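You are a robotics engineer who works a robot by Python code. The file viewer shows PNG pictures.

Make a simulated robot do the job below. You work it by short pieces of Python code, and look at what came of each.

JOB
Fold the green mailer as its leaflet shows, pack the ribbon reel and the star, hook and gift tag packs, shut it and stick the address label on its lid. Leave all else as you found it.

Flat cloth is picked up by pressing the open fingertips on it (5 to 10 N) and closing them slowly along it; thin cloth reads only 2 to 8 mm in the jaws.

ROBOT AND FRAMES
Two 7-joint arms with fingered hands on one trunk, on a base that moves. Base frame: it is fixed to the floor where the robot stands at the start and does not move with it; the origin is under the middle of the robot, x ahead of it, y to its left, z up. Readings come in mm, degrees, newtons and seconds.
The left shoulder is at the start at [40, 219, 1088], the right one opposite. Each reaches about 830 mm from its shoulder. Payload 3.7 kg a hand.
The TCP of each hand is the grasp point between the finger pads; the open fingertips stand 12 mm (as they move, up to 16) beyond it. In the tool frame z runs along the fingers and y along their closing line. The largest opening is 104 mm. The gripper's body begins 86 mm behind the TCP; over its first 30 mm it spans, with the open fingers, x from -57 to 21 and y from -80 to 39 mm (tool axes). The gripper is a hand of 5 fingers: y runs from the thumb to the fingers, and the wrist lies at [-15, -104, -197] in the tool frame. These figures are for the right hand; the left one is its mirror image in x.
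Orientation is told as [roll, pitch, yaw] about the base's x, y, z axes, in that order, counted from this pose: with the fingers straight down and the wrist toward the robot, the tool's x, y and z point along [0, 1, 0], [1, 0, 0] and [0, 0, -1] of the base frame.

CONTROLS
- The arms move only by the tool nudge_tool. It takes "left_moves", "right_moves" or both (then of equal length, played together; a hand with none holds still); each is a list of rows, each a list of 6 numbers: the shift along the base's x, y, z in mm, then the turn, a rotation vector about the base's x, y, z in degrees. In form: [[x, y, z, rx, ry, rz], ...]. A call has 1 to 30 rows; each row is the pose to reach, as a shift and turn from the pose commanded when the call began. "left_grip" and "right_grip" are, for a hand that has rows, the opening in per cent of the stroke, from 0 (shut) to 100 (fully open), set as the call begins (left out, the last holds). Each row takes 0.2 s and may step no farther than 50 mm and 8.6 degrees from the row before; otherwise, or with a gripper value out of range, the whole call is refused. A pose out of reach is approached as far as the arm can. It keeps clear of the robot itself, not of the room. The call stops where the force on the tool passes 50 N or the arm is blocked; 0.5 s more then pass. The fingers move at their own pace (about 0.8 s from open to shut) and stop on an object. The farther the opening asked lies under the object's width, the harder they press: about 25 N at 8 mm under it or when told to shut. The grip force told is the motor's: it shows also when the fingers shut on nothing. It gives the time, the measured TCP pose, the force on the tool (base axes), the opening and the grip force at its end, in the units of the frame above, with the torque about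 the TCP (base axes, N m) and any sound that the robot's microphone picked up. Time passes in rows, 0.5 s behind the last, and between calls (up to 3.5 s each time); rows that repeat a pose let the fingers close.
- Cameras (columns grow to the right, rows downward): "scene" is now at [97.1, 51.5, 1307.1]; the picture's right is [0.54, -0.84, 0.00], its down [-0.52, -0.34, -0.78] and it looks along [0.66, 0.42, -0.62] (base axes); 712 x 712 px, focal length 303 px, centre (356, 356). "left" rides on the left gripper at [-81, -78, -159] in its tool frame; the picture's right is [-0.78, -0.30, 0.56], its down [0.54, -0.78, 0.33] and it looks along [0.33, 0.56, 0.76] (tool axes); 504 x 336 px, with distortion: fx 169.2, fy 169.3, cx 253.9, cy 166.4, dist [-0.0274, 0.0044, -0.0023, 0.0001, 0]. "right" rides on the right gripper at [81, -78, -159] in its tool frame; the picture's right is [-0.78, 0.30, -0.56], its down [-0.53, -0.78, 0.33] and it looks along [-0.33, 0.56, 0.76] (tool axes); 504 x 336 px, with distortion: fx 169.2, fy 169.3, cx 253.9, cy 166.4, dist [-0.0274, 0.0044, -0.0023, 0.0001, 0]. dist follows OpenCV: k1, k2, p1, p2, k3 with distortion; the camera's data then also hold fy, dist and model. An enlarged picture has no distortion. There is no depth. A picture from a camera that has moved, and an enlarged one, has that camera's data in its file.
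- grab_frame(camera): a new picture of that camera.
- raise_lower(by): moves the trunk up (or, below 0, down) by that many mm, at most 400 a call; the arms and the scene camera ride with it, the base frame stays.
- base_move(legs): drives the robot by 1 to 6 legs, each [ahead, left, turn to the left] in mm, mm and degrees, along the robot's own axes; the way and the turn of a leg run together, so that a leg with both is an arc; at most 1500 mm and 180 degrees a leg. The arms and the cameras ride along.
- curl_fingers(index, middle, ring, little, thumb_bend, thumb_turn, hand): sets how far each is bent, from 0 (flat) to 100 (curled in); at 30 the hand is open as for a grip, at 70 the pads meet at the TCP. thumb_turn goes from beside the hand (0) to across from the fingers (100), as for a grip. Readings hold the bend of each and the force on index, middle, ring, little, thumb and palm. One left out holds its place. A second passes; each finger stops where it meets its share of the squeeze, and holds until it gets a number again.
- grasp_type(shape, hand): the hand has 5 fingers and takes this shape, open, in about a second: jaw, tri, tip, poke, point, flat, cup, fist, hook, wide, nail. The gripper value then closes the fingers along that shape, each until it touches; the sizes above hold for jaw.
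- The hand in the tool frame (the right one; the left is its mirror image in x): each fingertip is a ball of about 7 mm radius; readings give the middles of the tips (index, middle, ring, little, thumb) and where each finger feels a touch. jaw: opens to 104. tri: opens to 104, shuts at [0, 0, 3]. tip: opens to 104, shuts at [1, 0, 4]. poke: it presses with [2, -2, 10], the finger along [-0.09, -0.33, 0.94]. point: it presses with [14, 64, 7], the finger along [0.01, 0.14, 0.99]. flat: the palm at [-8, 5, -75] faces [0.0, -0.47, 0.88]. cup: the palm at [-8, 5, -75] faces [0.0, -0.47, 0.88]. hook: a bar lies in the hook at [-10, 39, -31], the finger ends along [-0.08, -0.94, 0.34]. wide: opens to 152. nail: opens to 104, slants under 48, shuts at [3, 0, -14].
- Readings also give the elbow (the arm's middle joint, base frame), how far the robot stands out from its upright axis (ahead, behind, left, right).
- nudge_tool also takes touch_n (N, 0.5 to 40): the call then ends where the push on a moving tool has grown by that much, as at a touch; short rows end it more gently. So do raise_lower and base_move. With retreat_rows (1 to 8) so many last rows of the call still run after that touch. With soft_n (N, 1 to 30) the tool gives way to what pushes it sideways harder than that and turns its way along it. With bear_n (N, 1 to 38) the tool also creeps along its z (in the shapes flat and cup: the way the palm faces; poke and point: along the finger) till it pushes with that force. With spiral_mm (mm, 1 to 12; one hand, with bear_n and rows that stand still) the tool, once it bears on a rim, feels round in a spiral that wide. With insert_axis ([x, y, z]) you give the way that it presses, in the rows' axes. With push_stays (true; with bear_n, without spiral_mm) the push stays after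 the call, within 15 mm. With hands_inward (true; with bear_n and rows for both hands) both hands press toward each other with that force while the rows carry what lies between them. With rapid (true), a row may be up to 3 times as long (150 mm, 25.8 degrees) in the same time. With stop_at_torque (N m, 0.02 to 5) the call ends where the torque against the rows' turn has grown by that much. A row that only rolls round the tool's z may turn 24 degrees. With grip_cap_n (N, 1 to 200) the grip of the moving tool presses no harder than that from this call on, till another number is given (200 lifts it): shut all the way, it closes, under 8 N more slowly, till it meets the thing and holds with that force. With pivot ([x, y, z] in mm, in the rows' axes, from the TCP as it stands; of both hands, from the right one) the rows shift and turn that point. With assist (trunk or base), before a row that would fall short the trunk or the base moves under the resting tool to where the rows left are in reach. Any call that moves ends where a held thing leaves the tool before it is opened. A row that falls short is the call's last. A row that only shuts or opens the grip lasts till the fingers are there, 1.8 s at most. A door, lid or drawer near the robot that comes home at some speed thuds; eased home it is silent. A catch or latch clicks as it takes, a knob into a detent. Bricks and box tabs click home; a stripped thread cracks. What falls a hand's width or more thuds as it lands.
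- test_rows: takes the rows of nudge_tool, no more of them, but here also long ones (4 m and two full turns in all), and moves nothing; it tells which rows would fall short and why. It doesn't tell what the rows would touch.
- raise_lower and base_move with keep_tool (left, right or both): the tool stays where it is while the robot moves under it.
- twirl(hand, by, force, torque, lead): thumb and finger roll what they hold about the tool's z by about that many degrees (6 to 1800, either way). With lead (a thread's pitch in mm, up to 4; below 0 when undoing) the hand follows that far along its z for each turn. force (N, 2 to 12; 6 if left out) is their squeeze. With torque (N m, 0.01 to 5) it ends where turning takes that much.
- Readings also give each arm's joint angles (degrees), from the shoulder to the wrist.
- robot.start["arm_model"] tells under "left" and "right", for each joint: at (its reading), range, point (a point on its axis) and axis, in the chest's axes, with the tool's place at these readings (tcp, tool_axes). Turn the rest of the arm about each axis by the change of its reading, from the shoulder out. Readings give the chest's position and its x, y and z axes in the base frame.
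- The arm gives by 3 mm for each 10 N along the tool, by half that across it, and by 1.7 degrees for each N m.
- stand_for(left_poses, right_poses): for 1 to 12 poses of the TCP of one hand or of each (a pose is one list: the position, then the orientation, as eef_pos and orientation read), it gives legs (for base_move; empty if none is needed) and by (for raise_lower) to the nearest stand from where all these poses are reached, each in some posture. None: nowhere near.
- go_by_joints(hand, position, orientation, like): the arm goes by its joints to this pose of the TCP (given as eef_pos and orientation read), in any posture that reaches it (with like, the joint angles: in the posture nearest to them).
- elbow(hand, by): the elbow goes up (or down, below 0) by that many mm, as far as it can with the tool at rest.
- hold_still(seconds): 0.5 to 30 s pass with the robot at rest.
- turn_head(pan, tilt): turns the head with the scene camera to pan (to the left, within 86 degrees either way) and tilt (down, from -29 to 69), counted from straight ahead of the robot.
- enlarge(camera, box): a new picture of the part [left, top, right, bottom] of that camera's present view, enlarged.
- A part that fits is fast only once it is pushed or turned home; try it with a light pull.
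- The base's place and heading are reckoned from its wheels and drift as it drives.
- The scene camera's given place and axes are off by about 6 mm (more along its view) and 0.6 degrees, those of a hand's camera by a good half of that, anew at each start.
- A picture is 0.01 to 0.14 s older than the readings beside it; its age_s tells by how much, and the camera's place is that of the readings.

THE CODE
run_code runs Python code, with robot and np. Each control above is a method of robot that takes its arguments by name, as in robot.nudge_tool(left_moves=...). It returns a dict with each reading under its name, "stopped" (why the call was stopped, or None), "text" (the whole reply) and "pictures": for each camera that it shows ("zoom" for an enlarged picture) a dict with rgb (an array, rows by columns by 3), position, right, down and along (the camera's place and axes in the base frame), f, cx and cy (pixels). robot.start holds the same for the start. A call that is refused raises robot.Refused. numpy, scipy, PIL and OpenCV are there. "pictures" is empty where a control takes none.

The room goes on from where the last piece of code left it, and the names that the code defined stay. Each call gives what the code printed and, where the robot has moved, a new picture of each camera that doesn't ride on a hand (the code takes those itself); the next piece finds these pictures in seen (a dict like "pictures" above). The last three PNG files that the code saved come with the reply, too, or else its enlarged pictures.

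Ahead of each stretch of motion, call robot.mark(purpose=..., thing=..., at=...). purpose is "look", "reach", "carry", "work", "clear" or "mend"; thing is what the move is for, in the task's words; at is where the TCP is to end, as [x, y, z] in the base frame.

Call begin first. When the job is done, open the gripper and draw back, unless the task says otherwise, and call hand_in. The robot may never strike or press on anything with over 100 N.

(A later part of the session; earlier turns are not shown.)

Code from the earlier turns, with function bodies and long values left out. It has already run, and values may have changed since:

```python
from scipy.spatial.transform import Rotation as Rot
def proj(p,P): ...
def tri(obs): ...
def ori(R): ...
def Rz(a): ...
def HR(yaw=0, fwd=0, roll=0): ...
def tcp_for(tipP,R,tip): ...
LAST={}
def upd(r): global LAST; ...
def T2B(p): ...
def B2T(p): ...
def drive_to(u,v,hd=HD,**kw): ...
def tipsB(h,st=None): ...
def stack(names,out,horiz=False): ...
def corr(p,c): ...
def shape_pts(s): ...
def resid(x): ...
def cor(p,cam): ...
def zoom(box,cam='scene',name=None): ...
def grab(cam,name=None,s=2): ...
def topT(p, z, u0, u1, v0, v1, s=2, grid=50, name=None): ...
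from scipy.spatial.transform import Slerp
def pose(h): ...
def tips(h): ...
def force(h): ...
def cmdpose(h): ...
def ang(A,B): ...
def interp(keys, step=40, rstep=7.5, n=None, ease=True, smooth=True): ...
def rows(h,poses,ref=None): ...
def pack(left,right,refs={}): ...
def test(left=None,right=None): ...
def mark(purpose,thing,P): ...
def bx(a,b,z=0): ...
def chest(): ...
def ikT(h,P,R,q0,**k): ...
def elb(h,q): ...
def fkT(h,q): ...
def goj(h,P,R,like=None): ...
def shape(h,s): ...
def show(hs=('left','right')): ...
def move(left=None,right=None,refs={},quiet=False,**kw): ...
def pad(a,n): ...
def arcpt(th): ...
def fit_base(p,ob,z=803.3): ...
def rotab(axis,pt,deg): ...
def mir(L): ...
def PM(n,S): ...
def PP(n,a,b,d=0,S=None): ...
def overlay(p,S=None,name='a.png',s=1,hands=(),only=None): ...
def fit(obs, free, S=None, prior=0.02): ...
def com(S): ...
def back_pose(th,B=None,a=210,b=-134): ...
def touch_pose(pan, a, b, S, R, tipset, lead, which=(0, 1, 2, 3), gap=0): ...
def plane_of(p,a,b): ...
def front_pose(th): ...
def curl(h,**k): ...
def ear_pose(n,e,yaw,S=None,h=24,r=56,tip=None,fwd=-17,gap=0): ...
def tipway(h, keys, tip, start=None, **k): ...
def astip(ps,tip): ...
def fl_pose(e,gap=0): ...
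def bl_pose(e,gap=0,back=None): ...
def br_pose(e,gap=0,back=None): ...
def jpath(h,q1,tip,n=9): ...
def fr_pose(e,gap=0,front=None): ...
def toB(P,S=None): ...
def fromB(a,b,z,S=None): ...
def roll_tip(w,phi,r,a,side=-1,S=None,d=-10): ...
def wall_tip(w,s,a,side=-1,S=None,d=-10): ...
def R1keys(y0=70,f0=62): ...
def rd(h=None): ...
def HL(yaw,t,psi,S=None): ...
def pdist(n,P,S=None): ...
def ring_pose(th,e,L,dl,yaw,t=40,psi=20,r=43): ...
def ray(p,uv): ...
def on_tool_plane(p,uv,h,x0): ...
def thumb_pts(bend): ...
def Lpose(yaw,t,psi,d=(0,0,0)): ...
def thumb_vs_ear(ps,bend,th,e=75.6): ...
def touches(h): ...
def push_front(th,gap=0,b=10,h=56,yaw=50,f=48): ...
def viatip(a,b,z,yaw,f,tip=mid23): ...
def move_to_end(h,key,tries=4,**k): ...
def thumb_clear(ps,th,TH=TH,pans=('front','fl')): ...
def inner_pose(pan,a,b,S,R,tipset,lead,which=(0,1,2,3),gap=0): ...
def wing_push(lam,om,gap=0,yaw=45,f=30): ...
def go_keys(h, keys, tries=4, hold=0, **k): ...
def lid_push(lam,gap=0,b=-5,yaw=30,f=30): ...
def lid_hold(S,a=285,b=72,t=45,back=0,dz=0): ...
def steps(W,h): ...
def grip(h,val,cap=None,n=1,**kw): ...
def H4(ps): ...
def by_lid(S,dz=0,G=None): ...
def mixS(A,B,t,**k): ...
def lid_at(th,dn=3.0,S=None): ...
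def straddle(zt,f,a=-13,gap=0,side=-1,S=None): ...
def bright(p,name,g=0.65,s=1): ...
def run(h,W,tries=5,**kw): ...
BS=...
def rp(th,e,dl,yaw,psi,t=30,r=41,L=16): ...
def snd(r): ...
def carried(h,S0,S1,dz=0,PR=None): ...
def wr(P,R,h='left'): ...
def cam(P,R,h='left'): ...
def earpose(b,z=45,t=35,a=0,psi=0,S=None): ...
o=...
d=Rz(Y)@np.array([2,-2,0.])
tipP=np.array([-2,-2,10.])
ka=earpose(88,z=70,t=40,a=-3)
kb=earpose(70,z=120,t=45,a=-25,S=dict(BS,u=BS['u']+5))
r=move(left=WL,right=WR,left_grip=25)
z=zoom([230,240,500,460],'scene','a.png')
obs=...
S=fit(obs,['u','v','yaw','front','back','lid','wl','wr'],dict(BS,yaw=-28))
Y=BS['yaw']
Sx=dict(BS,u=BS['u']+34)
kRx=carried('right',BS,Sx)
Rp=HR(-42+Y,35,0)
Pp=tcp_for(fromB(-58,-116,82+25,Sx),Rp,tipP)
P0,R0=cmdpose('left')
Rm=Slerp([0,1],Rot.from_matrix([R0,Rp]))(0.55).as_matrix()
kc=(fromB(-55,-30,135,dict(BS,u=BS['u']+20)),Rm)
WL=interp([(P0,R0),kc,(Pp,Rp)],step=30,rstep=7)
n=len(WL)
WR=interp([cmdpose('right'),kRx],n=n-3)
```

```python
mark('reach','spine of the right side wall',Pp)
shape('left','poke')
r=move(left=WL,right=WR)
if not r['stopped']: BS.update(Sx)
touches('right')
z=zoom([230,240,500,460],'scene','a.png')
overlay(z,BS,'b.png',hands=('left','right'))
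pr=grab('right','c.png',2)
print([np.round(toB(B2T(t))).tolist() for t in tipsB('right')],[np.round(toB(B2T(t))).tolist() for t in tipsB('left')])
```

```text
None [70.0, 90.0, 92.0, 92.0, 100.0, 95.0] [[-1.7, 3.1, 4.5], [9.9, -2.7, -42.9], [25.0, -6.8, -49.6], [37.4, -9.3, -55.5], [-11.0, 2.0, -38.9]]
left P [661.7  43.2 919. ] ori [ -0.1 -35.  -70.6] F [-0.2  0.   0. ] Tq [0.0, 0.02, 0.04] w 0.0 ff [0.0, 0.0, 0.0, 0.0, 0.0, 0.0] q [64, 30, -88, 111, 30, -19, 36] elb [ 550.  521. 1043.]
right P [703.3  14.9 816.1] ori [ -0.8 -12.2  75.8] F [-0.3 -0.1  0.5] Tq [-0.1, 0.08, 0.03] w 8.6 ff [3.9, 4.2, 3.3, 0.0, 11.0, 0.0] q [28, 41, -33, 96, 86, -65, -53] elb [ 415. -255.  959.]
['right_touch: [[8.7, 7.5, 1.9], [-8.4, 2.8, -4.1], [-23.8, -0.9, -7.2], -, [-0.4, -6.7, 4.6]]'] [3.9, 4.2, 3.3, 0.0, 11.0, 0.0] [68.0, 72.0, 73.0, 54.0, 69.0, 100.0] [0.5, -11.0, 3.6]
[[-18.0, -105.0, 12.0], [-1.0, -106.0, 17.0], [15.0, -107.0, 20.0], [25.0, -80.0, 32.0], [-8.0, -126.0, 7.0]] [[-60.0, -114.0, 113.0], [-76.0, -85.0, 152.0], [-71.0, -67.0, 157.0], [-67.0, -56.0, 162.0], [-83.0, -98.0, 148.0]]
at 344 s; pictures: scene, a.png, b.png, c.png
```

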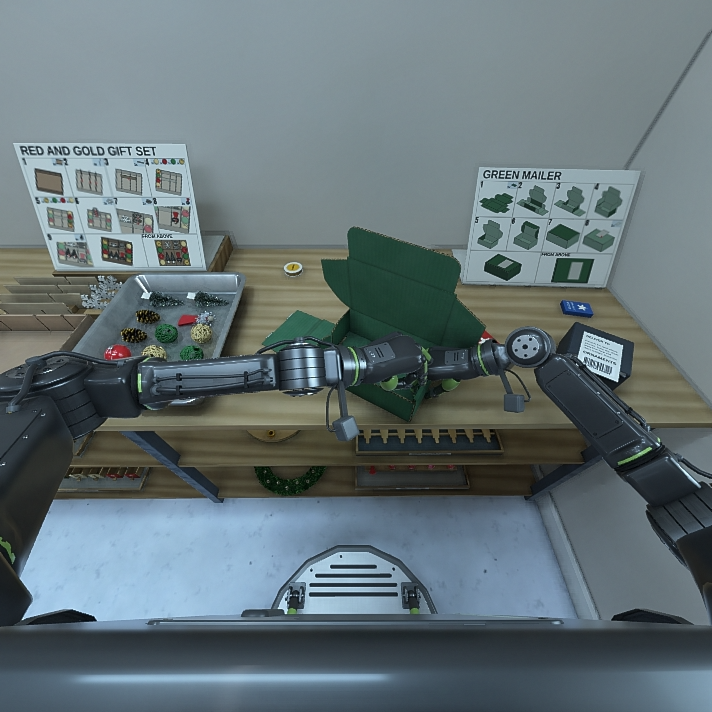

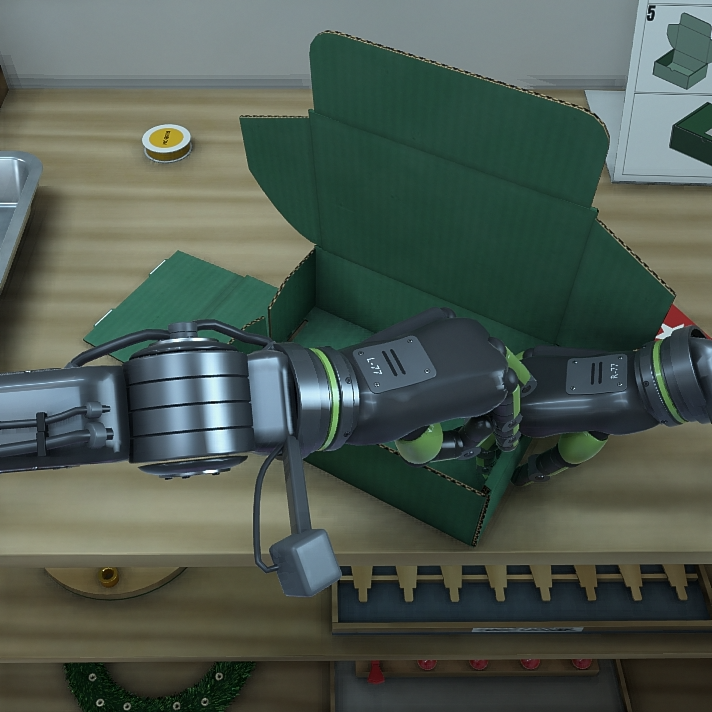

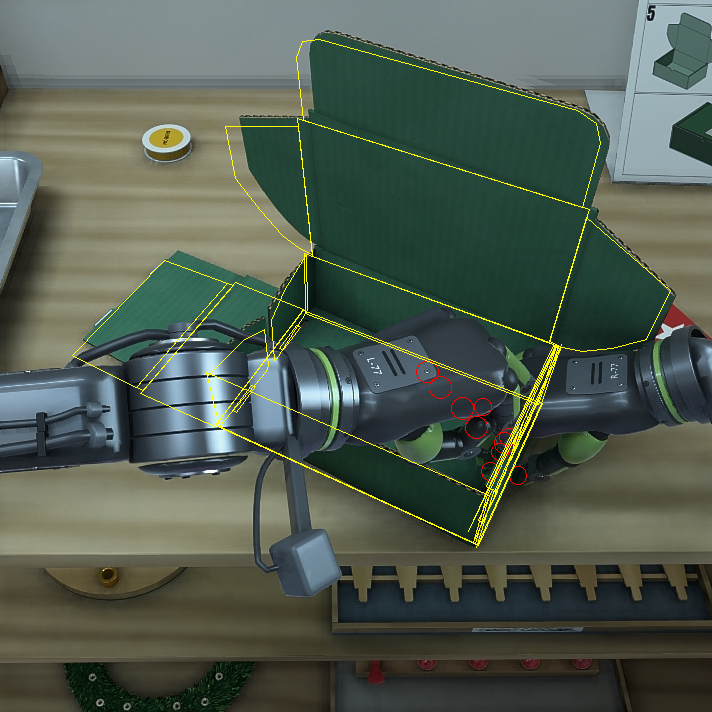

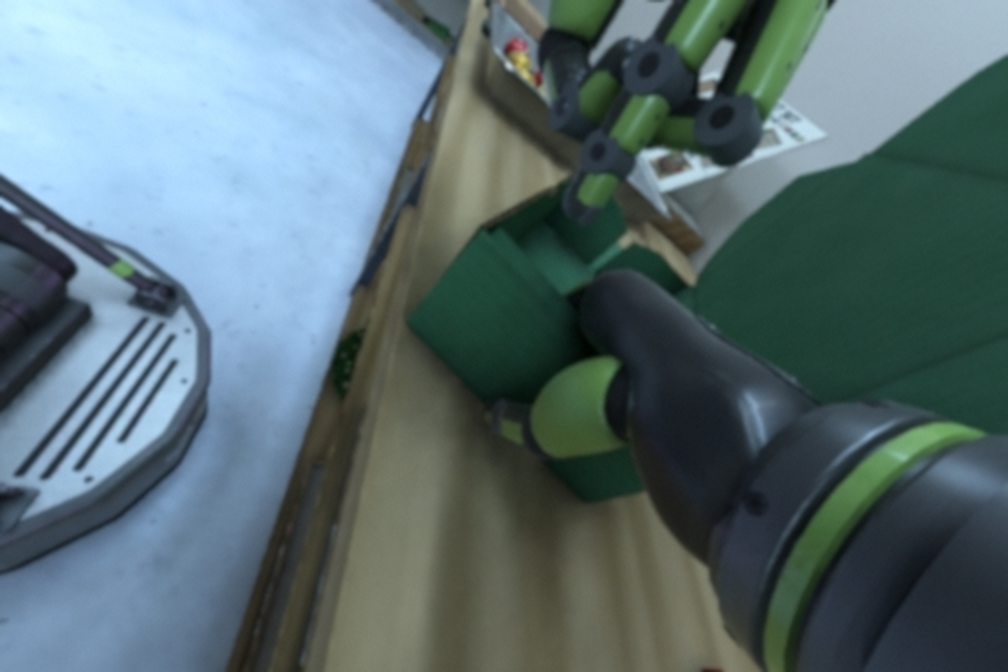

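```python
obs=[(z,'front',-154,-117.5,(486,493)),(z,'base',-77.5,-120.5,(475,545),-3),(z,'back',154,117.5,(315,244)),
(z,'lid',305,109.5,(310,111)),(z,'lid',305,-109.5,(596,210)),(z,'wl',275,177.5,(241,117)),(z,'wr',275,-177.5,(675,295)),(z,'il',-72,279.5,(84,340)),(z,'il',72,279.5,(179,251))]
S=fit(obs,['u','v','yaw','front','back','lid','wl','wr'],dict(BS,yaw=-31))
BS.update(S);Y=BS['yaw'];BS.update(sr=68,ir=112)
print([np.round(toB(B2T(t)),1).tolist() for t in tipsB('right')],np.round(toB(B2T(tipsB('left')[0])),1))
zl=zoom([190,120,320,220],'left','a.png');bright(zl,'a.png')
overlay(zl,BS,'b.png',hands=('left',),only=('or','sr','ir','front'))
zr=zoom([200,60,330,190],'right','c.png')
overlay(zr,BS,'c.png',hands=('left',),only=('or','sr','front'))
```

```text
{'u': 772.5, 'v': 108.8, 'yaw': -31.3, 'front': 87.6, 'back': 87.1, 'lid': 10.5, 'wl': -0.6, 'wr': 14.8} res [ 0.   0.  -0.2  0.3  1.4  1.6  0.   0.9 -0.1 -0.1  0.1  0.1 -1.3 -1.3  0.5  0.1  0.1 -0.2]
[[-19.4, -105.6, 12.4], [-1.8, -105.6, 17.2], [14.0, -105.9, 19.8], [22.6, -78.0, 31.8], [-7.8, -125.9, 7.0]] [ -61.  -116.7  113.2]
at 344 s; pictures: a.png, b.png, c.png
```

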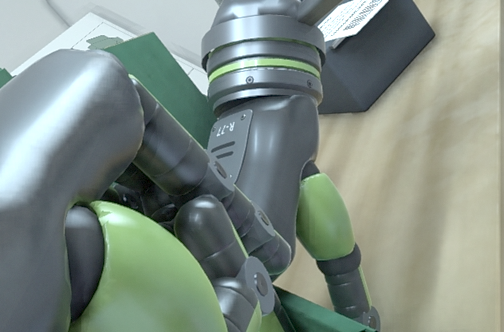

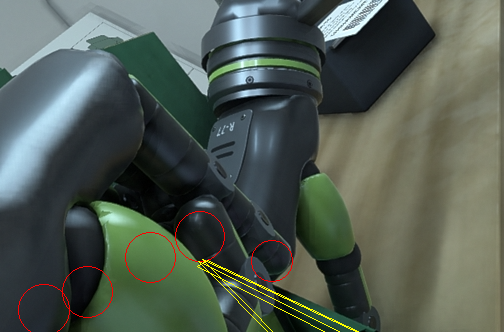

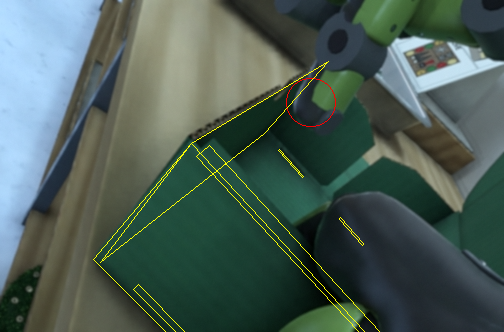

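```python
zl=zoom([230,180,350,270],'left','a.png');bright(zl,'a.png')
overlay(zl,BS,'b.png',hands=('left','right'),only=('or','sr','ir','front'))
print([np.round(toB(PP('sr',-58,b,d)),1) for b,d in ((-198,-3),(-205,-3),(-205,0))],np.round(toB(PP('ir',-58,-279,0)),1),np.round(toB(PP('or',-58,-198,-3)),1))
```

```text
[array([ -58. , -121.1,   77.4]), array([ -58. , -114.6,   80. ]), array([ -58. , -113.4,   77.2])] [ -58.  -115.5    4.6] [ -58. -122.   76.]
at 344 s; pictures: a.png, b.png
```

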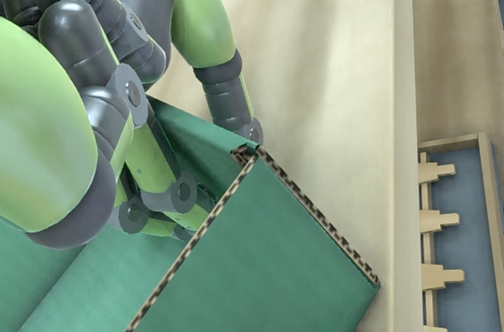

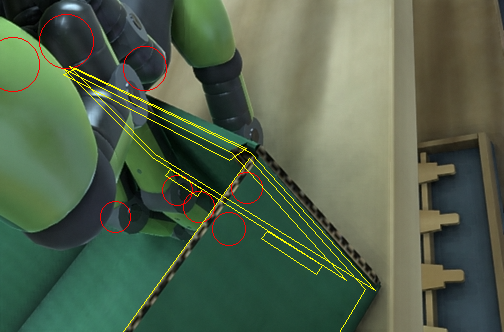

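```python
P0,R0=pose('left');tl=np.array(LAST['left_fingertips'][0])
Pc=tcp_for(fromB(-59,-114.5,80+7+2),R0,tl)
mark('work','spine of the right side wall: press the tabs home',Pc+[0,0,-5])
W=interp([(P0,R0),(Pc+[0,0,6],R0),(Pc,R0)],step=10)
r=move(left=W)
r=move(left=[(Pc,R0)]*7,bear_n=28,insert_axis=[0,0,-1],push_stays=True)
print(r['stopped']);touches('left');touches('right');show(['right'])
print([np.round(toB(B2T(t)),1).tolist() for t in tipsB('right')],np.round(toB(B2T(tipsB('left')[0])),1))
zl=zoom([250,170,350,250],'left','a.png');bright(zl,'a.png')
z2=zoom([395,365,455,425],'scene','b.png');bright(z2,'b.png')
zr=zoom([200,60,330,190],'right','c.png')
```

```text
left P [665.3  43.1 895.2] ori [ -0.3 -35.  -70.4] F [ 0.  -0.6 -0.1] Tq [0.03, 0.0, 0.01] w 0.0 ff [0.1, 0.0, 0.1, 0.0, 0.0, 0.0] q [61, 30, -88, 108, 28, -16, 35] elb [ 545.  522. 1029.]
left P [660.3  42.2 873.8] ori [  0.1 -35.3 -71.5] F [-5.8 -1.2 21.4] Tq [0.43, 0.12, 0.0] w 0.0 ff [7.3, 0.0, 0.1, 0.0, 17.6, 0.0] q [58, 29, -89, 106, 27, -14, 34] elb [ 537.  518. 1018.]
None
['left_touch: [[1.3, 5.2, -1.1], -, -, -, [-1.2, -20.2, -21.1]]'] [7.3, 0.0, 0.1, 0.0, 17.6, 0.0] [68.0, 93.0, 95.0, 96.0, 100.0, 100.0] [-5.6, -1.1, -41.7]
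['right_touch: [[12.7, 23.7, -60.8], [-8.3, 3.3, -4.2], [-24.0, -1.0, -7.0], -, [0.1, -4.7, 5.0]]'] [6.5, 5.1, 3.4, 0.0, 10.2, 0.0] [67.0, 72.0, 73.0, 54.0, 70.0, 100.0] [1.2, -9.2, 4.1]
right P [704.5  16.4 816.2] ori [ -0.8 -12.1  75.7] F [3.8 2.8 0. ] Tq [-0.17, 0.17, -0.08] w 9.1 ff [6.5, 5.1, 3.4, 0.0, 10.2, 0.0] q [28, 41, -34, 96, 85, -65, -53] elb [ 418. -253.  960.]
[[-20.9, -103.3, 12.8], [-1.6, -103.7, 17.3], [14.1, -105.8, 21.2], [22.9, -76.2, 31.8], [-8.8, -122.4, 6.9]] [ -56.3 -121.1   70.1]
at 347 s; pictures: scene, a.png, b.png, c.png
```

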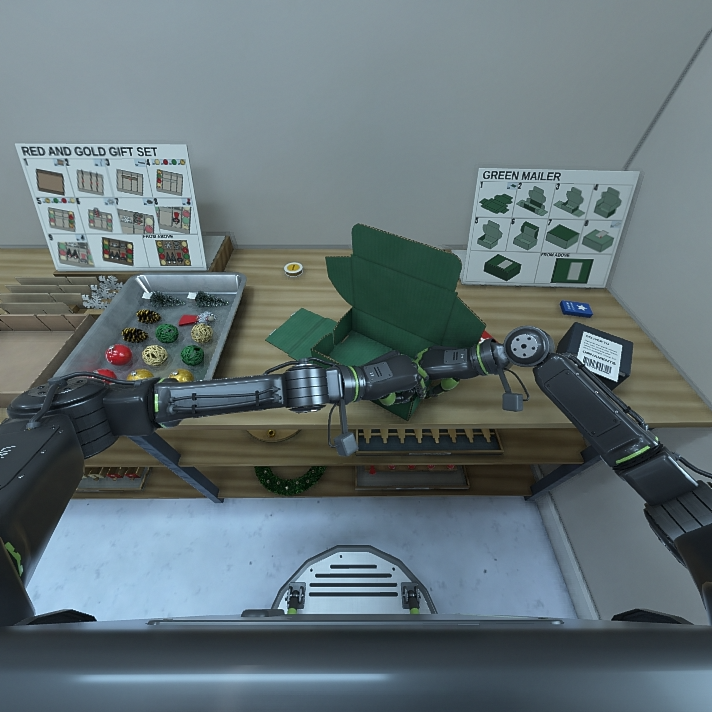

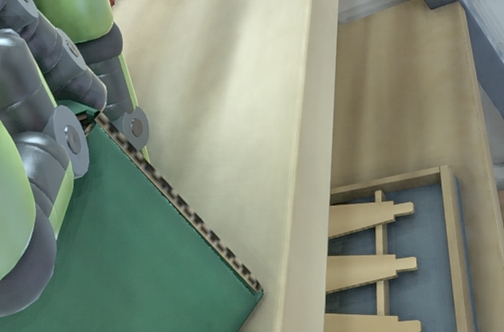

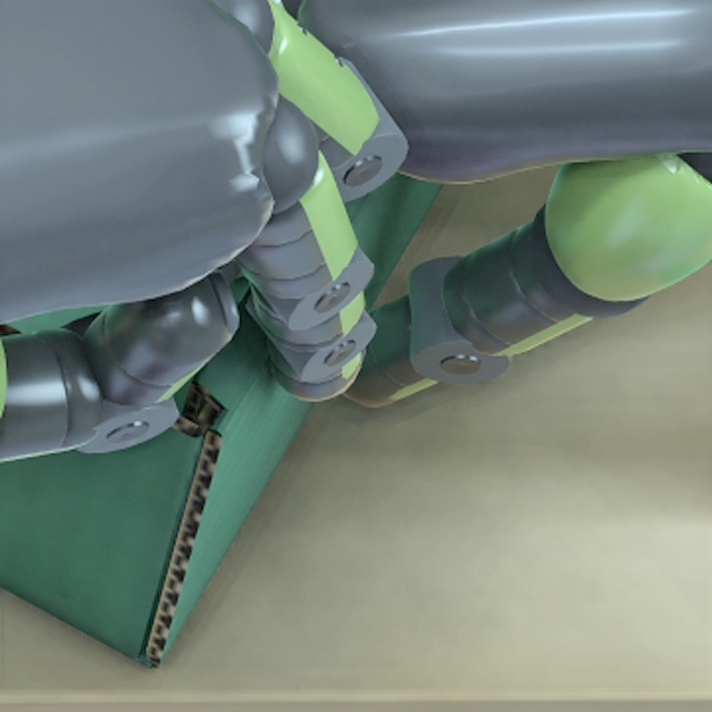

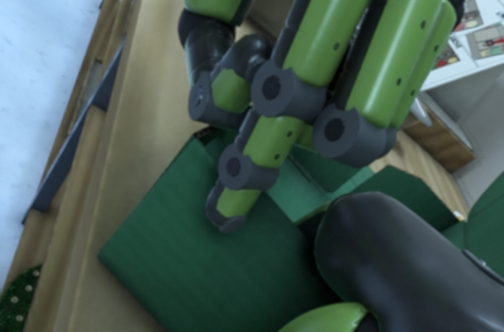

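```python
PR,RR=pose('right')
mark('mend','right side wall: ease the pinch',PR+[0,0,3])
r=move(right=[(PR+[0,0,2],RR),(PR+[0,0,3],RR)],grip_cap_n=5);touches('right')
z=zoom([230,240,500,460],'scene','a.png')
overlay(z,BS,'b.png',hands=('left','right'))
show(['left'])
```

```text
right P [703.   15.6 816.9] ori [ -0.7 -12.1  75.7] F [ 1.8  2.  -2.7] Tq [-0.19, 0.05, -0.08] w 10.0 ff [3.7, 2.9, 2.3, 0.1, 5.8, 0.1] q [28, 41, -34, 96, 85, -65, -53] elb [ 418. -253.  960.]
['right_touch: [[8.1, 8.7, 1.9], [-9.9, 3.2, -3.7], [-24.7, -0.9, -6.6], -, [-1.1, -5.4, 6.0]]'] [3.7, 2.9, 2.3, 0.1, 5.8, 0.1] [66.0, 72.0, 73.0, 54.0, 70.0, 100.0] [0.6, -11.6, 4.3]
left P [659.8  40.6 874.1] ori [  0.1 -35.1 -71.7] F [-3.9 -2.5 26.9] Tq [0.61, 0.19, -0.02] w 0.0 ff [9.7, 0.0, 0.0, 0.0, 22.9, 0.0] q [58, 29, -89, 106, 27, -14, 34] elb [ 540.  517. 1020.]
at 348 s; pictures: scene, a.png, b.png
```

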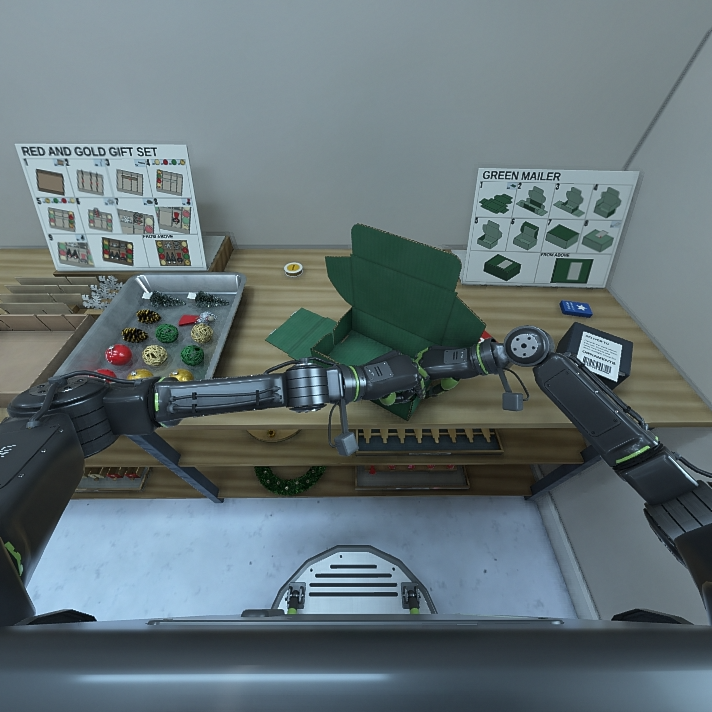

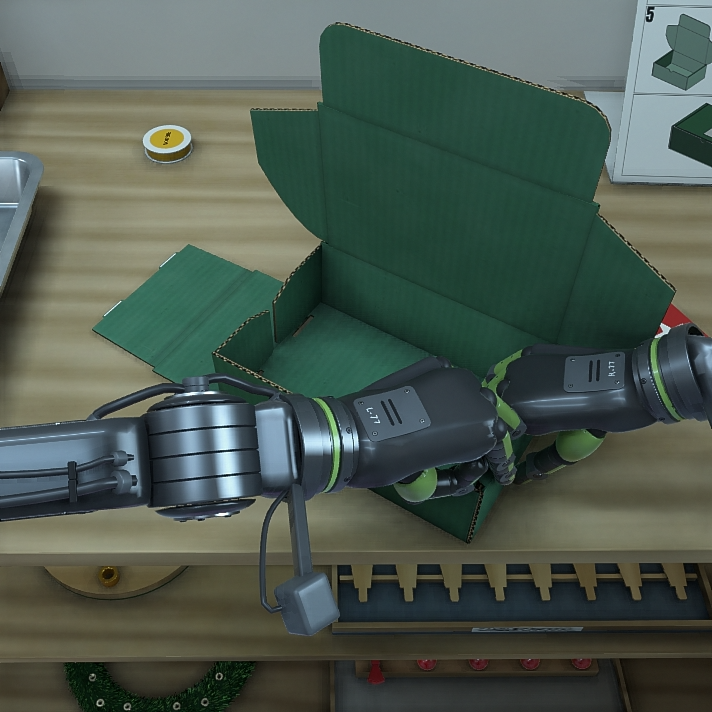

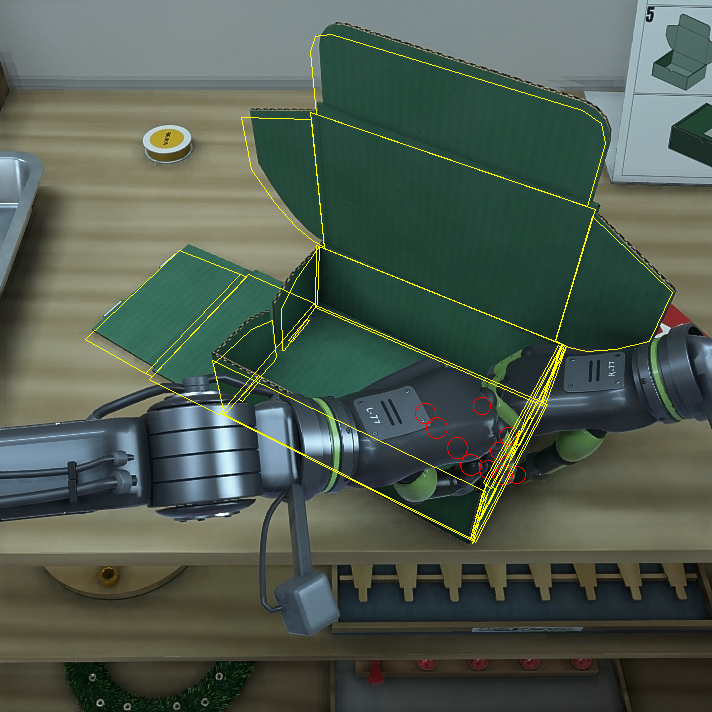

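```python
obs=[(z,'front',-154,117.5,(214,354)),(z,'base',-77.5,-120.5,(469,543),-3),(z,'back',154,117.5,(322,241)),
(z,'lid',305,109.5,(319,103)),(z,'lid',305,-109.5,(598,205)),(z,'wl',275,177.5,(251,110)),(z,'wr',275,-177.5,(675,291)),(z,'il',-72,279.5,(93,329)),(z,'il',72,279.5,(189,245))]
S=fit(obs,['u','v','yaw','front','back','lid','wl','wr'],dict(BS,yaw=-33));BS.update(S);Y=BS['yaw']
tl=np.array([-1.7,3.1,4.5])
P0,R0=cmdpose('left');P1,R1=pose('left')
Rp=HR(Y-5,26,0)
Ph=tcp_for(fromB(-59,-114,80+7+7),Rp,tl)
ka=(P1+Rz(Y)@np.array([-1,-4,10.]),R1);kb=(P1+Rz(Y)@np.array([-3,-3,26.]),Slerp([0,1],Rot.from_matrix([R1,Rp]))(0.25).as_matrix())
kc=(Ph+[0,0,5],Slerp([0,1],Rot.from_matrix([R1,Rp]))(0.8).as_matrix())
W=interp([(P0,R0),ka,kb,kc,(Ph,Rp)],step=12,rstep=6.5)
print(len(W));t=test(left=W)
if 'every row' in t['text']:
    mark('mend','spine of the right side wall',Ph)
    r=move(left=W,grip_cap_n=200)
    touches('right');show(['right'])
    z=zoom([230,240,500,460],'scene','a.png')
    overlay(z,BS,'a.png',hands=('left','right'))
    zl=zoom([230,150,350,240],'left','b.png');overlay(zl,BS,'b.png',hands=('left',),only=('or','sr','ir','front'))
    zr=zoom([200,80,300,180],'right','c.png');overlay(zr,BS,'c.png',hands=('left',),only=('or','sr','front'))
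    print([np.round(toB(B2T(t)),1).tolist() for t in tipsB('right')],np.round(toB(B2T(tipsB('left')[0])),1))
```

```text
{'u': 776.1, 'v': 108.2, 'yaw': -33.4, 'front': 86.6, 'back': 87.5, 'lid': 8.1, 'wl': 0.7, 'wr': 14.2} res [-0.7 -0.7  0.1 -0.6  0.2  0.7  1.   1.1  0.6  0.6  0.3  0.3 -0.5 -0.6 -1.   0.2 -0.4 -0.9]
9
TEST: every row is in reach
left fingertips at the last pose, as now bent (base frame): [[513.0, 429.0, 888.0], [484.0, 441.0, 931.0], [479.0, 457.0, 937.0], [474.0, 469.0, 942.0], [488.0, 426.0, 927.0]]
left P [662.8  54.  889.2] ori [  0.  -25.9 -37.6] F [ 0.  -0.1  0.1] Tq [0.05, -0.03, -0.01] w 0.0 ff [0.2, 0.0, 0.0, 0.0, 0.1, 0.0] q [41, 17, -73, 119, 0, -67, 52] elb [501. 457. 937.]
['right_touch: [[12.1, 23.0, -59.5], [-9.8, 2.9, -4.3], [-24.7, -0.4, -7.0], -, [-0.8, -6.1, 5.0]]'] [1.9, 2.1, 2.1, 0.0, 5.8, 0.0] [66.0, 72.0, 73.0, 54.0, 69.0, 100.0] [0.6, -11.6, 4.3]
right P [703.7  14.8 818.5] ori [ -0.6 -12.2  75.8] F [ 1.   0.  -0.6] Tq [-0.07, 0.07, 0.02] w 10.9 ff [1.9, 2.1, 2.1, 0.0, 5.8, 0.0] q [28, 41, -33, 97, 86, -65, -52] elb [ 415. -256.  958.]
[[-20.0, -107.7, 15.6], [-0.9, -106.9, 19.5], [14.4, -107.7, 22.3], [22.6, -78.4, 34.0], [-6.1, -127.8, 8.5]] [ -64.3 -110.3   83.4]
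at 350 s; pictures: scene, a.png, b.png, c.png
```

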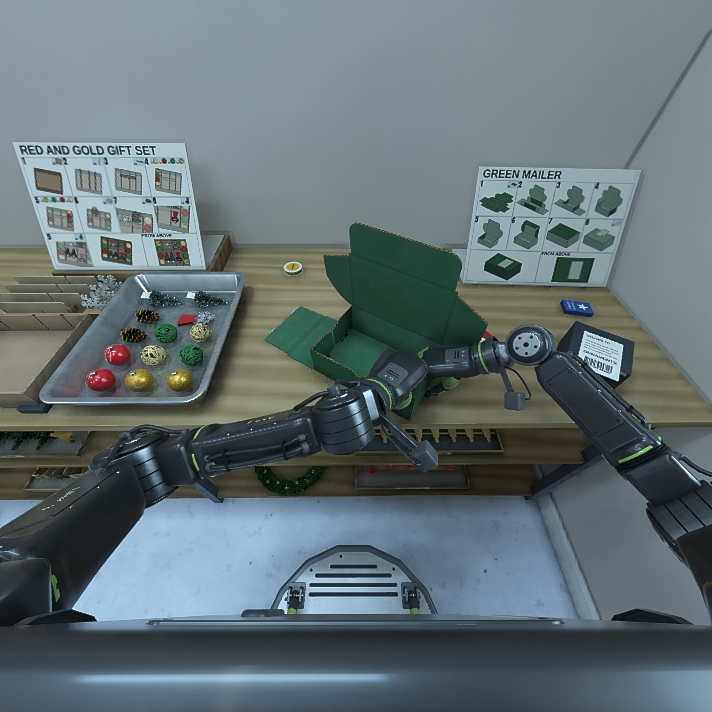

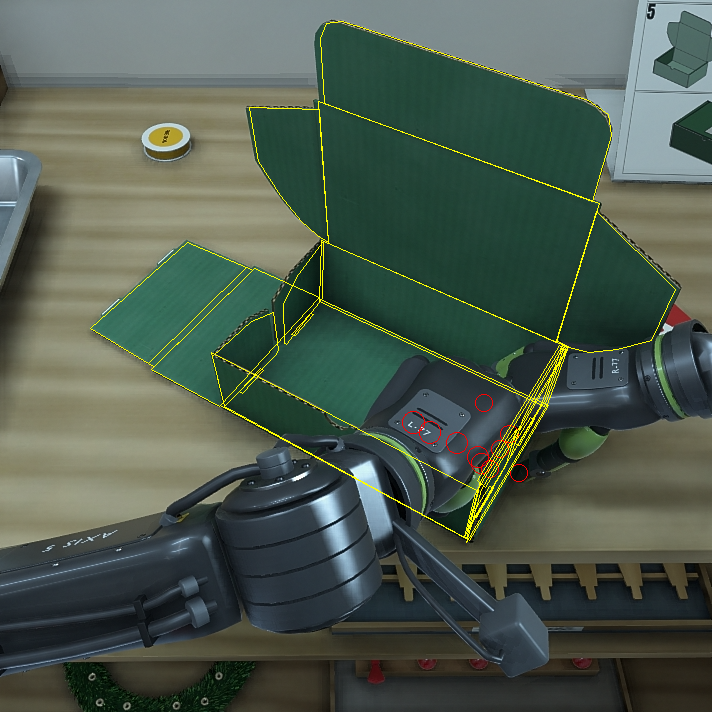

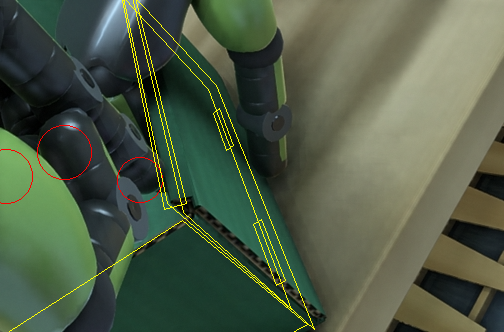

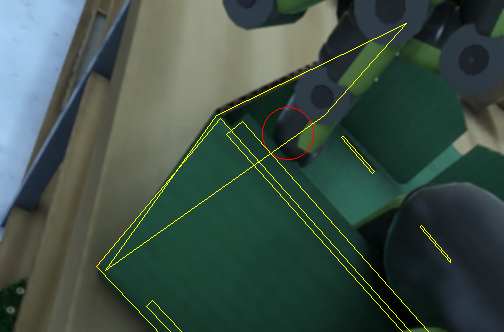

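```python
zl=zoom([250,180,300,215],'left','a.png');bright(zl,'a.png')
zr=zoom([232,105,282,145],'right','b.png');bright(zr,'b.png')
for p in (zl,zr):
    print([np.round(proj(p,T2B(q))).tolist() for q in (PP('sr',-75,-205,-3),PP('sr',-75,-198,-3),PP('or',-79,-198,-3),PP('or',-79,-198,0))],np.round(proj(p,tipsB('left')[0])))
```

```text
[[165.0, 244.0], [223.0, 227.0], [243.0, 254.0], [222.0, 267.0]] [108. 185.]
[[181.0, 81.0], [138.0, 112.0], [101.0, 94.0], [114.0, 87.0]] [283. 125.]
at 350 s; pictures: a.png, b.png
```

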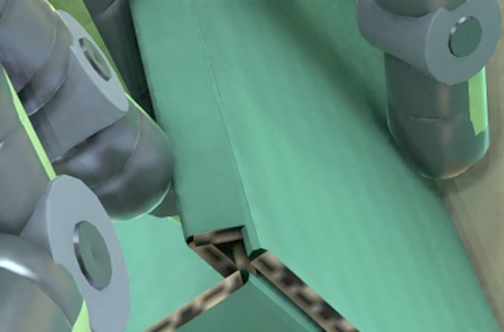

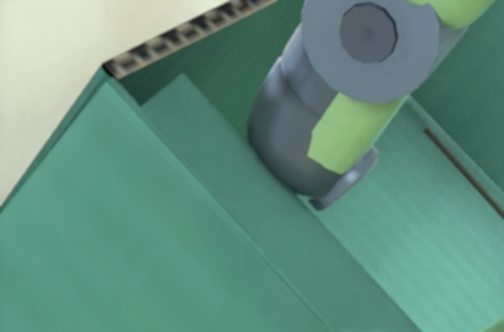

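```python
for nm,a,b in [('peak',(192,237),(183,73)),('hinge',(243,229),(142,107)),('wall',(268,250),(108,81)),('ball',(122,168),(303,140))]:
    X,e=tri([(zl,*a),(zr,*b)]);print(nm,np.round(toB(B2T(X)),1),np.round(e,1))
# direction of the inner edge: second point
o,d=ray(zl,160,120);o2,d2=ray(zr,400,322);o3,d3=ray(zr,183,73)
n=np.cross(d2,d3);t=np.dot(o2-o,n)/np.dot(d,n);print('edge2',np.round(toB(B2T(o+t*d)),1))
print(np.round(toB(B2T(tipsB('left')[0])),1),LAST['left_fingertips'][0])
```

```text
Traceback (most recent call last):
  File "code204", line 2, in <module>
    X,e=tri([(zl,*a),(zr,*b)]);print(nm,np.round(toB(B2T(X)),1),np.round(e,1))
        ~~~^^^^^^^^^^^^^^^^^^^
  File "code4", line 26, in tri
    o,d=ray(p,u,v);M=np.eye(3)-np.outer(d,d);A+=M;b+=M@o;rs.append((o,M))
        ~~~^^^^^^^
TypeError: ray() takes 2 positional arguments but 3 were given
at 350 s; pictures: none, as the robot has not moved
```

```python
def ray2(p,u,v):
    d=np.array(p['along'],float)+np.array(p['right'])*(u-p['cx'])/p['f']+np.array(p['down'])*(v-p['cy'])/p.get('fy',p['f'])
    return np.array(p['position'],float),d/np.linalg.norm(d)
def tri(obs):
    A=np.zeros((3,3));b=np.zeros(3);rs=[]
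    for p,u,v in obs:
        o,d=ray2(p,u,v);M=np.eye(3)-np.outer(d,d);A+=M;b+=M@o;rs.append((o,M))
    X=np.linalg.solve(A,b)
    return X,[float(np.linalg.norm(M@(X-o))) for o,M in rs]
for nm,a,b in [('peak',(192,237),(183,73)),('hinge',(243,229),(142,107)),('wall',(268,250),(108,81)),('ball',(122,168),(303,140))]:
    X,e=tri([(zl,*a),(zr,*b)]);print(nm,np.round(toB(B2T(X)),1),np.round(e,1))
o,d=ray2(zl,160,120);o2,d2=ray2(zr,400,322);o3,d3=ray2(zr,183,73)
n=np.cross(d2,d3);t=np.dot(o2-o,n)/np.dot(d,n);print('edge2',np.round(toB(B2T(o+t*d)),1))
print(np.round(toB(B2T(tipsB('left')[0])),1),LAST['left_fingertips'][0])
```

```text
peak [ -75.6 -117.3   80.8] [1.5 1.5]
hinge [ -75.5 -122.3   77.5] [1.3 1.3]
wall [ -79.8 -124.1   77.2] [1.7 1.7]
ball [ -62.  -111.9   83.8] [1.1 1.1]
edge2 [ -59.  -118.9   83. ]
[ -64.3 -110.3   83.4] [-2.7, -0.5, 2.5]
at 350 s; pictures: none, as the robot has not moved
```

```python
P0,R0=pose('left');dB=lambda v: Rz(Y)@np.array(v,float)
W=[(P0+dB([1,-0.5,4]),R0),(P0+dB([3,-3,8]),R0),(P0+dB([4,-5.3,8]),R0),(P0+dB([4,-5.3,6]),R0),(P0+dB([4,-5.3,4]),R0),(P0+dB([4,-5.3,2]),R0),(P0+dB([4,-5.3,0.5]),R0)]
mark('reach','spine of the right side wall',W[-1][0])
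r=move(left=W,touch_n=3)
def normal(h,i=0):
    l=[l for l in LAST['text'].split('\n') if l.startswith(h+'_touch')]
    if not l: return None
    t=eval(l[0].split(':')[1].replace('-,','None,').replace('-]','None]'))[i]
    if t is None: return None
    P,R=pose(h);n=R@(np.array(t)-LAST[h+'_fingertips'][i]);return np.round(Rz(-Y)@n,1),np.round(toB(P+R@t),1)
print(r['stopped'],normal('left'),np.round(toB(B2T(tipsB('left')[0])),1));touches('left')
zl=zoom([250,180,300,215],'left','a.png');bright(zl,'a.png')
zr=zoom([232,105,282,145],'right','b.png');bright(zr,'b.png')
```

```text
left P [663.7  46.4 892.8] ori [  0.2 -25.9 -37.7] F [-0.1  0.8  1.9] Tq [-0.01, 0.02, 0.0] w 0.0 ff [2.0, 0.0, 0.0, 0.0, 0.0, 0.0] q [41, 16, -73, 118, -1, -67, 51] elb [504. 449. 936.]
None (array([ 0.5, -0.1, -5.3]), array([ -58.3, -116. ,   81.5])) [ -58.8 -115.9   86.8]
['left_touch: [[-2.5, -1.9, 8.0], -, -, -, -]'] [2.0, 0.0, 0.0, 0.0, 0.0, 0.0] [71.0, 93.0, 95.0, 96.0, 100.0, 100.0] [-6.3, -3.6, -40.8]
at 352 s; pictures: scene, a.png, b.png
```

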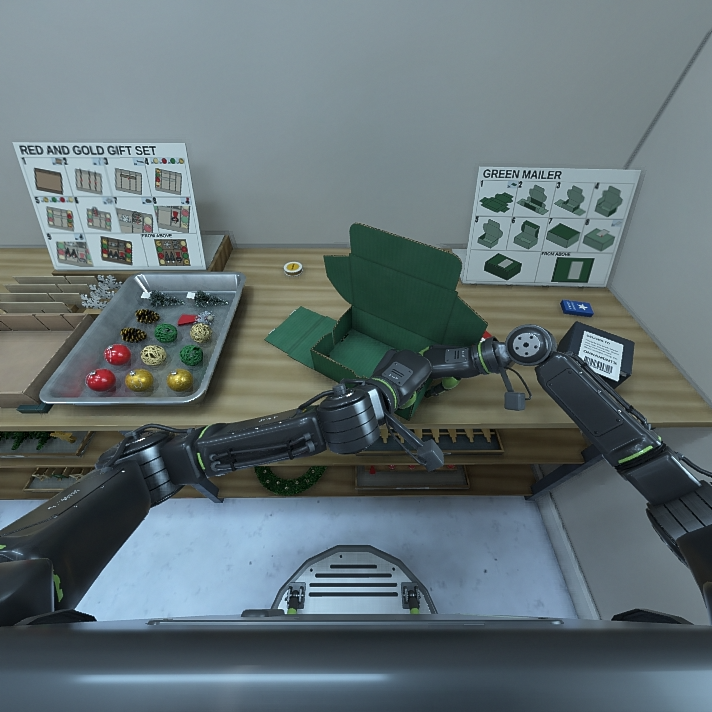

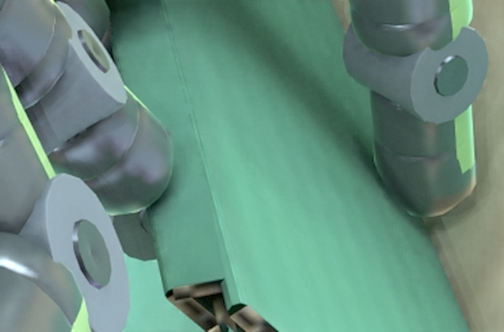

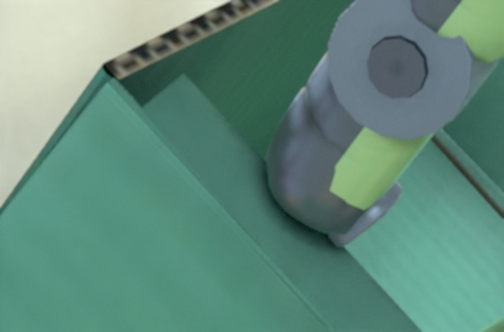

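```python
P0,R0=pose('left')
mark('work','spine of the right side wall: press the tabs home',P0+[0,0,-4])
r=move(left=[(P0+dB([0,0.5,0]),R0)]*5,bear_n=16,insert_axis=[0,0,-1],push_stays=True)
print(r['stopped'],normal('left'),np.round(toB(B2T(tipsB('left')[0])),1));touches('left');touches('right');show(['right'])
zl=zoom([250,180,300,215],'left','a.png');bright(zl,'a.png')
zr=zoom([232,105,282,145],'right','b.png');bright(zr,'b.png')
```

```text
left P [665.6  47.  890.4] ori [  0.2 -26.9 -37.7] F [ 1.3  1.4 14.8] Tq [-0.09, 0.0, -0.03] w 0.0 ff [15.2, 0.0, 0.0, 0.0, 0.0, 0.0] q [40, 16, -73, 118, -2, -66, 52] elb [498. 451. 935.]
None (array([ 3.7, -1.9, -5.3]), array([ -52.1, -115.9,   79.9])) [ -55.8 -114.1   85.2]
['left_touch: [[-3.6, 2.8, 9.5], -, -, -, -]'] [15.2, 0.0, 0.0, 0.0, 0.0, 0.0] [70.0, 93.0, 95.0, 96.0, 100.0, 100.0] [-6.3, -3.6, -40.8]
['right_touch: [[11.3, 22.6, -58.6], [-10.2, 3.1, -4.7], [-23.9, -2.1, -7.1], -, [-1.0, -7.4, 4.4]]'] [1.5, 2.2, 1.5, 0.0, 5.4, 0.0] [66.0, 72.0, 73.0, 54.0, 69.0, 100.0] [0.0, -12.2, 3.9]
right P [704.1  15.1 817.7] ori [ -0.7 -12.3  75.9] F [ 0.8 -0.4 -2.6] Tq [-0.02, 0.09, 0.04] w 11.0 ff [1.5, 2.2, 1.5, 0.0, 5.4, 0.0] q [28, 41, -33, 96, 86, -65, -53] elb [ 415. -256.  961.]
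at 354 s; pictures: scene, a.png, b.png
```

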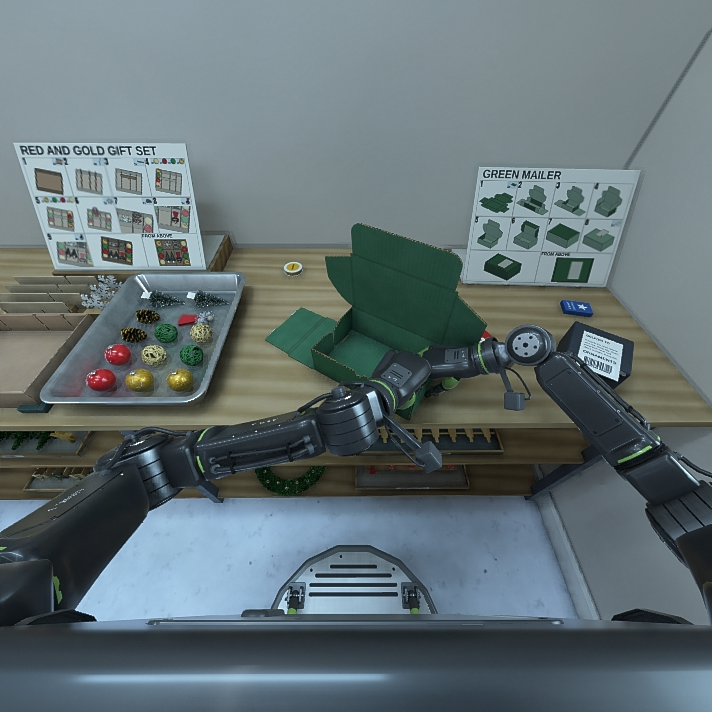

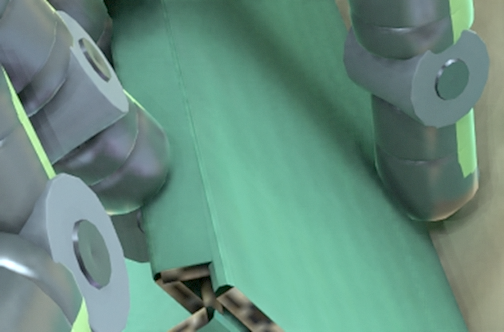

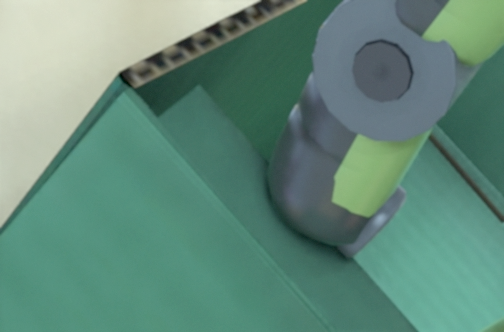

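```python
r=upd(robot.nudge_tool(left_moves=[[0]*6]*4,bear_n=28,insert_axis=[0,0,-1],push_stays=True));snd(r);show()
print(r['stopped'],normal('left'),np.round(toB(B2T(tipsB('left')[0])),1));touches('left');touches('right')
zl=zoom([250,180,300,215],'left','a.png');bright(zl,'a.png')
zr=zoom([232,105,282,145],'right','b.png');bright(zr,'b.png')
```

```text
['heard: click, click']
left P [663.6  47.2 886.6] ori [  0.  -27.5 -37.8] F [-1.8  2.9 25.7] Tq [-0.15, -0.04, 0.01] w 0.0 ff [25.8, 0.0, 0.0, 0.0, 0.1, 0.0] q [40, 16, -73, 117, -3, -65, 52] elb [498. 453. 933.]
right P [702.5  15.2 818.6] ori [ -0.9 -12.4  75.8] F [ 0.6 -2.1 -3.1] Tq [0.0, 0.06, 0.0] w 11.2 ff [0.6, 1.9, 1.3, 0.0, 4.2, 0.0] q [28, 41, -33, 96, 86, -65, -53] elb [ 415. -256.  961.]
None (array([ 3.5, -0.8, -5.3]), array([ -54.1, -115.8,   76.2])) [ -57.6 -115.    81.5]
['left_touch: [[-2.5, 2.5, 9.3], -, -, -, -]'] [25.8, 0.0, 0.0, 0.0, 0.1, 0.0] [70.0, 93.0, 95.0, 96.0, 100.0, 100.0] [-6.3, -3.6, -40.8]
['right_touch: [[8.7, 8.2, 2.2], [-9.3, 3.8, -4.7], [-23.5, -2.3, -8.5], -, [-0.8, -7.0, 6.4]]'] [0.6, 1.9, 1.3, 0.0, 4.2, 0.0] [66.0, 72.0, 73.0, 54.0, 70.0, 100.0] [1.3, -11.8, 3.7]
at 355 s; pictures: scene, a.png, b.png
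```

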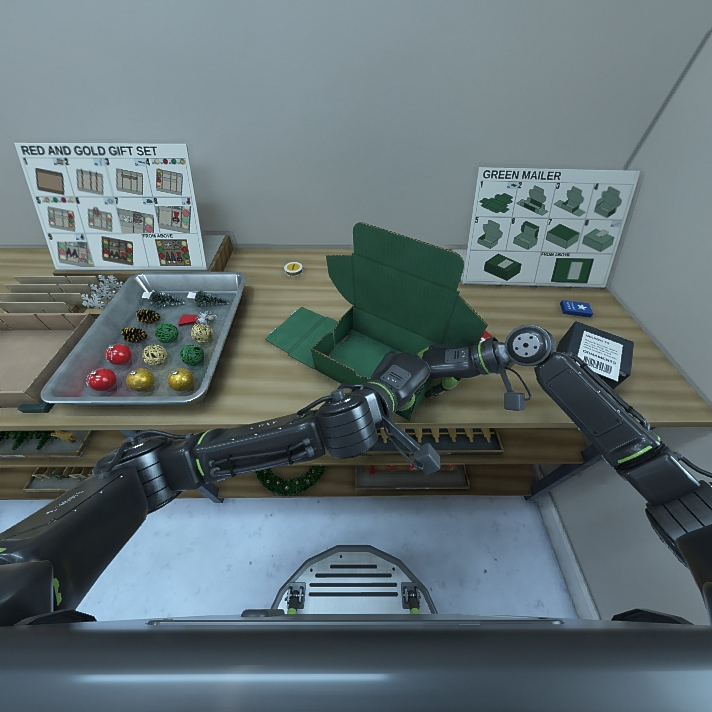

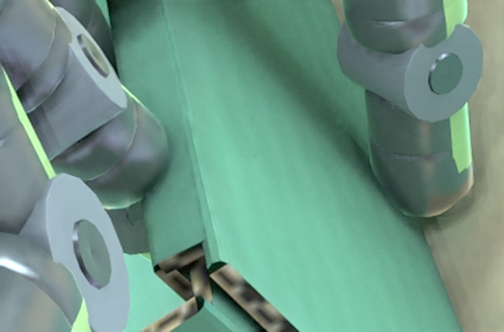

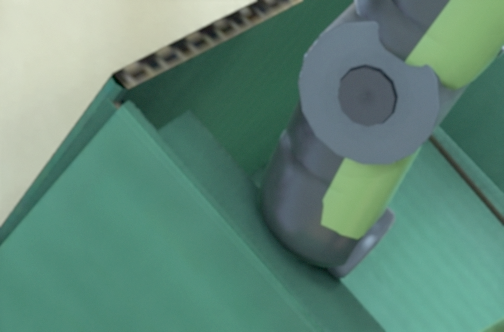

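```python
BS.update(sr=95,ir=85)
PR,RR=pose('right');tp=np.array([B2T(t) for t in tipsB('right')]);c=(tp[0]+tp[1])/4+tp[4]/2
print(toB(c),toB(PR))
R2=HR(90+Y+2,8);c2=fromB(-4,-117.3,17)
P2=c2-R2@np.array([-1,0,3.])
mark('reach','right side wall of the mailer',P2)
W=interp([(PR,RR),(P2,R2)],step=5,rstep=5)
r=run('right',W);touches('right')
r=curl('right',index=70,middle=70,ring=69,little=58,thumb_bend=70,thumb_turn=100);snd(r)
show();touches('right')
print([np.round(toB(B2T(t)),1).tolist() for t in tipsB('right')])
z=zoom([230,200,500,460],'scene','a.png')
overlay(z,BS,'a.png',hands=('left','right'))
```

```text
[  -9.8 -118.2   13.4] [ -10.2 -118.2   15.3]
right P [705.   14.8 822.2] ori [ 0.4 -8.2 59. ] F [-1.9  3.6 -4.3] Tq [-0.03, 0.07, 0.14] w 12.1 ff [0.0, 2.0, 4.1, 0.1, 4.9, 0.0] q [26, 42, -34, 105, 69, -61, -27] elb [ 406. -260.  959.]
['right_touch: [-, [-11.7, 2.3, -4.1], [-26.4, 1.8, -5.0], -, [0.6, -8.4, 5.4]]'] [0.0, 2.0, 4.1, 0.1, 4.9, 0.0] [67.0, 72.0, 72.0, 54.0, 69.0, 100.0] [-0.8, -14.0, 4.4]
None [69.0, 71.0, 70.0, 57.0, 70.0, 100.0] [[6.3, 9.7, 3.6], [-11.0, 9.0, -0.8], [-25.4, 9.5, -3.0], [-42.0, 27.0, -11.8], [-0.5, -12.1, 5.3]] [0.8, 0.8, 0.1, 0.1, 4.1, 0.0]
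[]
left P [662.1  47.8 884.8] ori [ -0.  -27.8 -37.8] F [-2.4  5.3 28.8] Tq [-0.18, -0.08, -0.03] w 0.0 ff [28.1, 0.0, 0.1, 0.0, 0.0, 0.0] q [39, 16, -73, 117, -4, -64, 52] elb [494. 453. 934.]
right P [706.4  12.5 823.5] ori [ 0.3 -8.  58.7] F [-1.1 -1.4 -0.4] Tq [-0.03, -0.0, 0.01] w 8.2 ff [0.8, 0.8, 0.1, 0.1, 4.1, 0.0] q [26, 42, -34, 105, 69, -61, -27] elb [ 409. -260.  958.]
['right_touch: [[6.0, 4.0, 3.0], [-11.5, 2.6, -1.4], -, -, [0.3, -6.6, 5.4]]'] [0.8, 0.8, 0.1, 0.1, 4.1, 0.0] [69.0, 71.0, 70.0, 57.0, 70.0, 100.0] [-0.5, -12.1, 5.3]
[[-12.2, -108.4, 18.0], [5.1, -109.0, 22.2], [19.5, -108.3, 24.4], [35.6, -91.6, 35.4], [-4.7, -129.5, 13.3]]
at 358 s; pictures: scene, a.png
```

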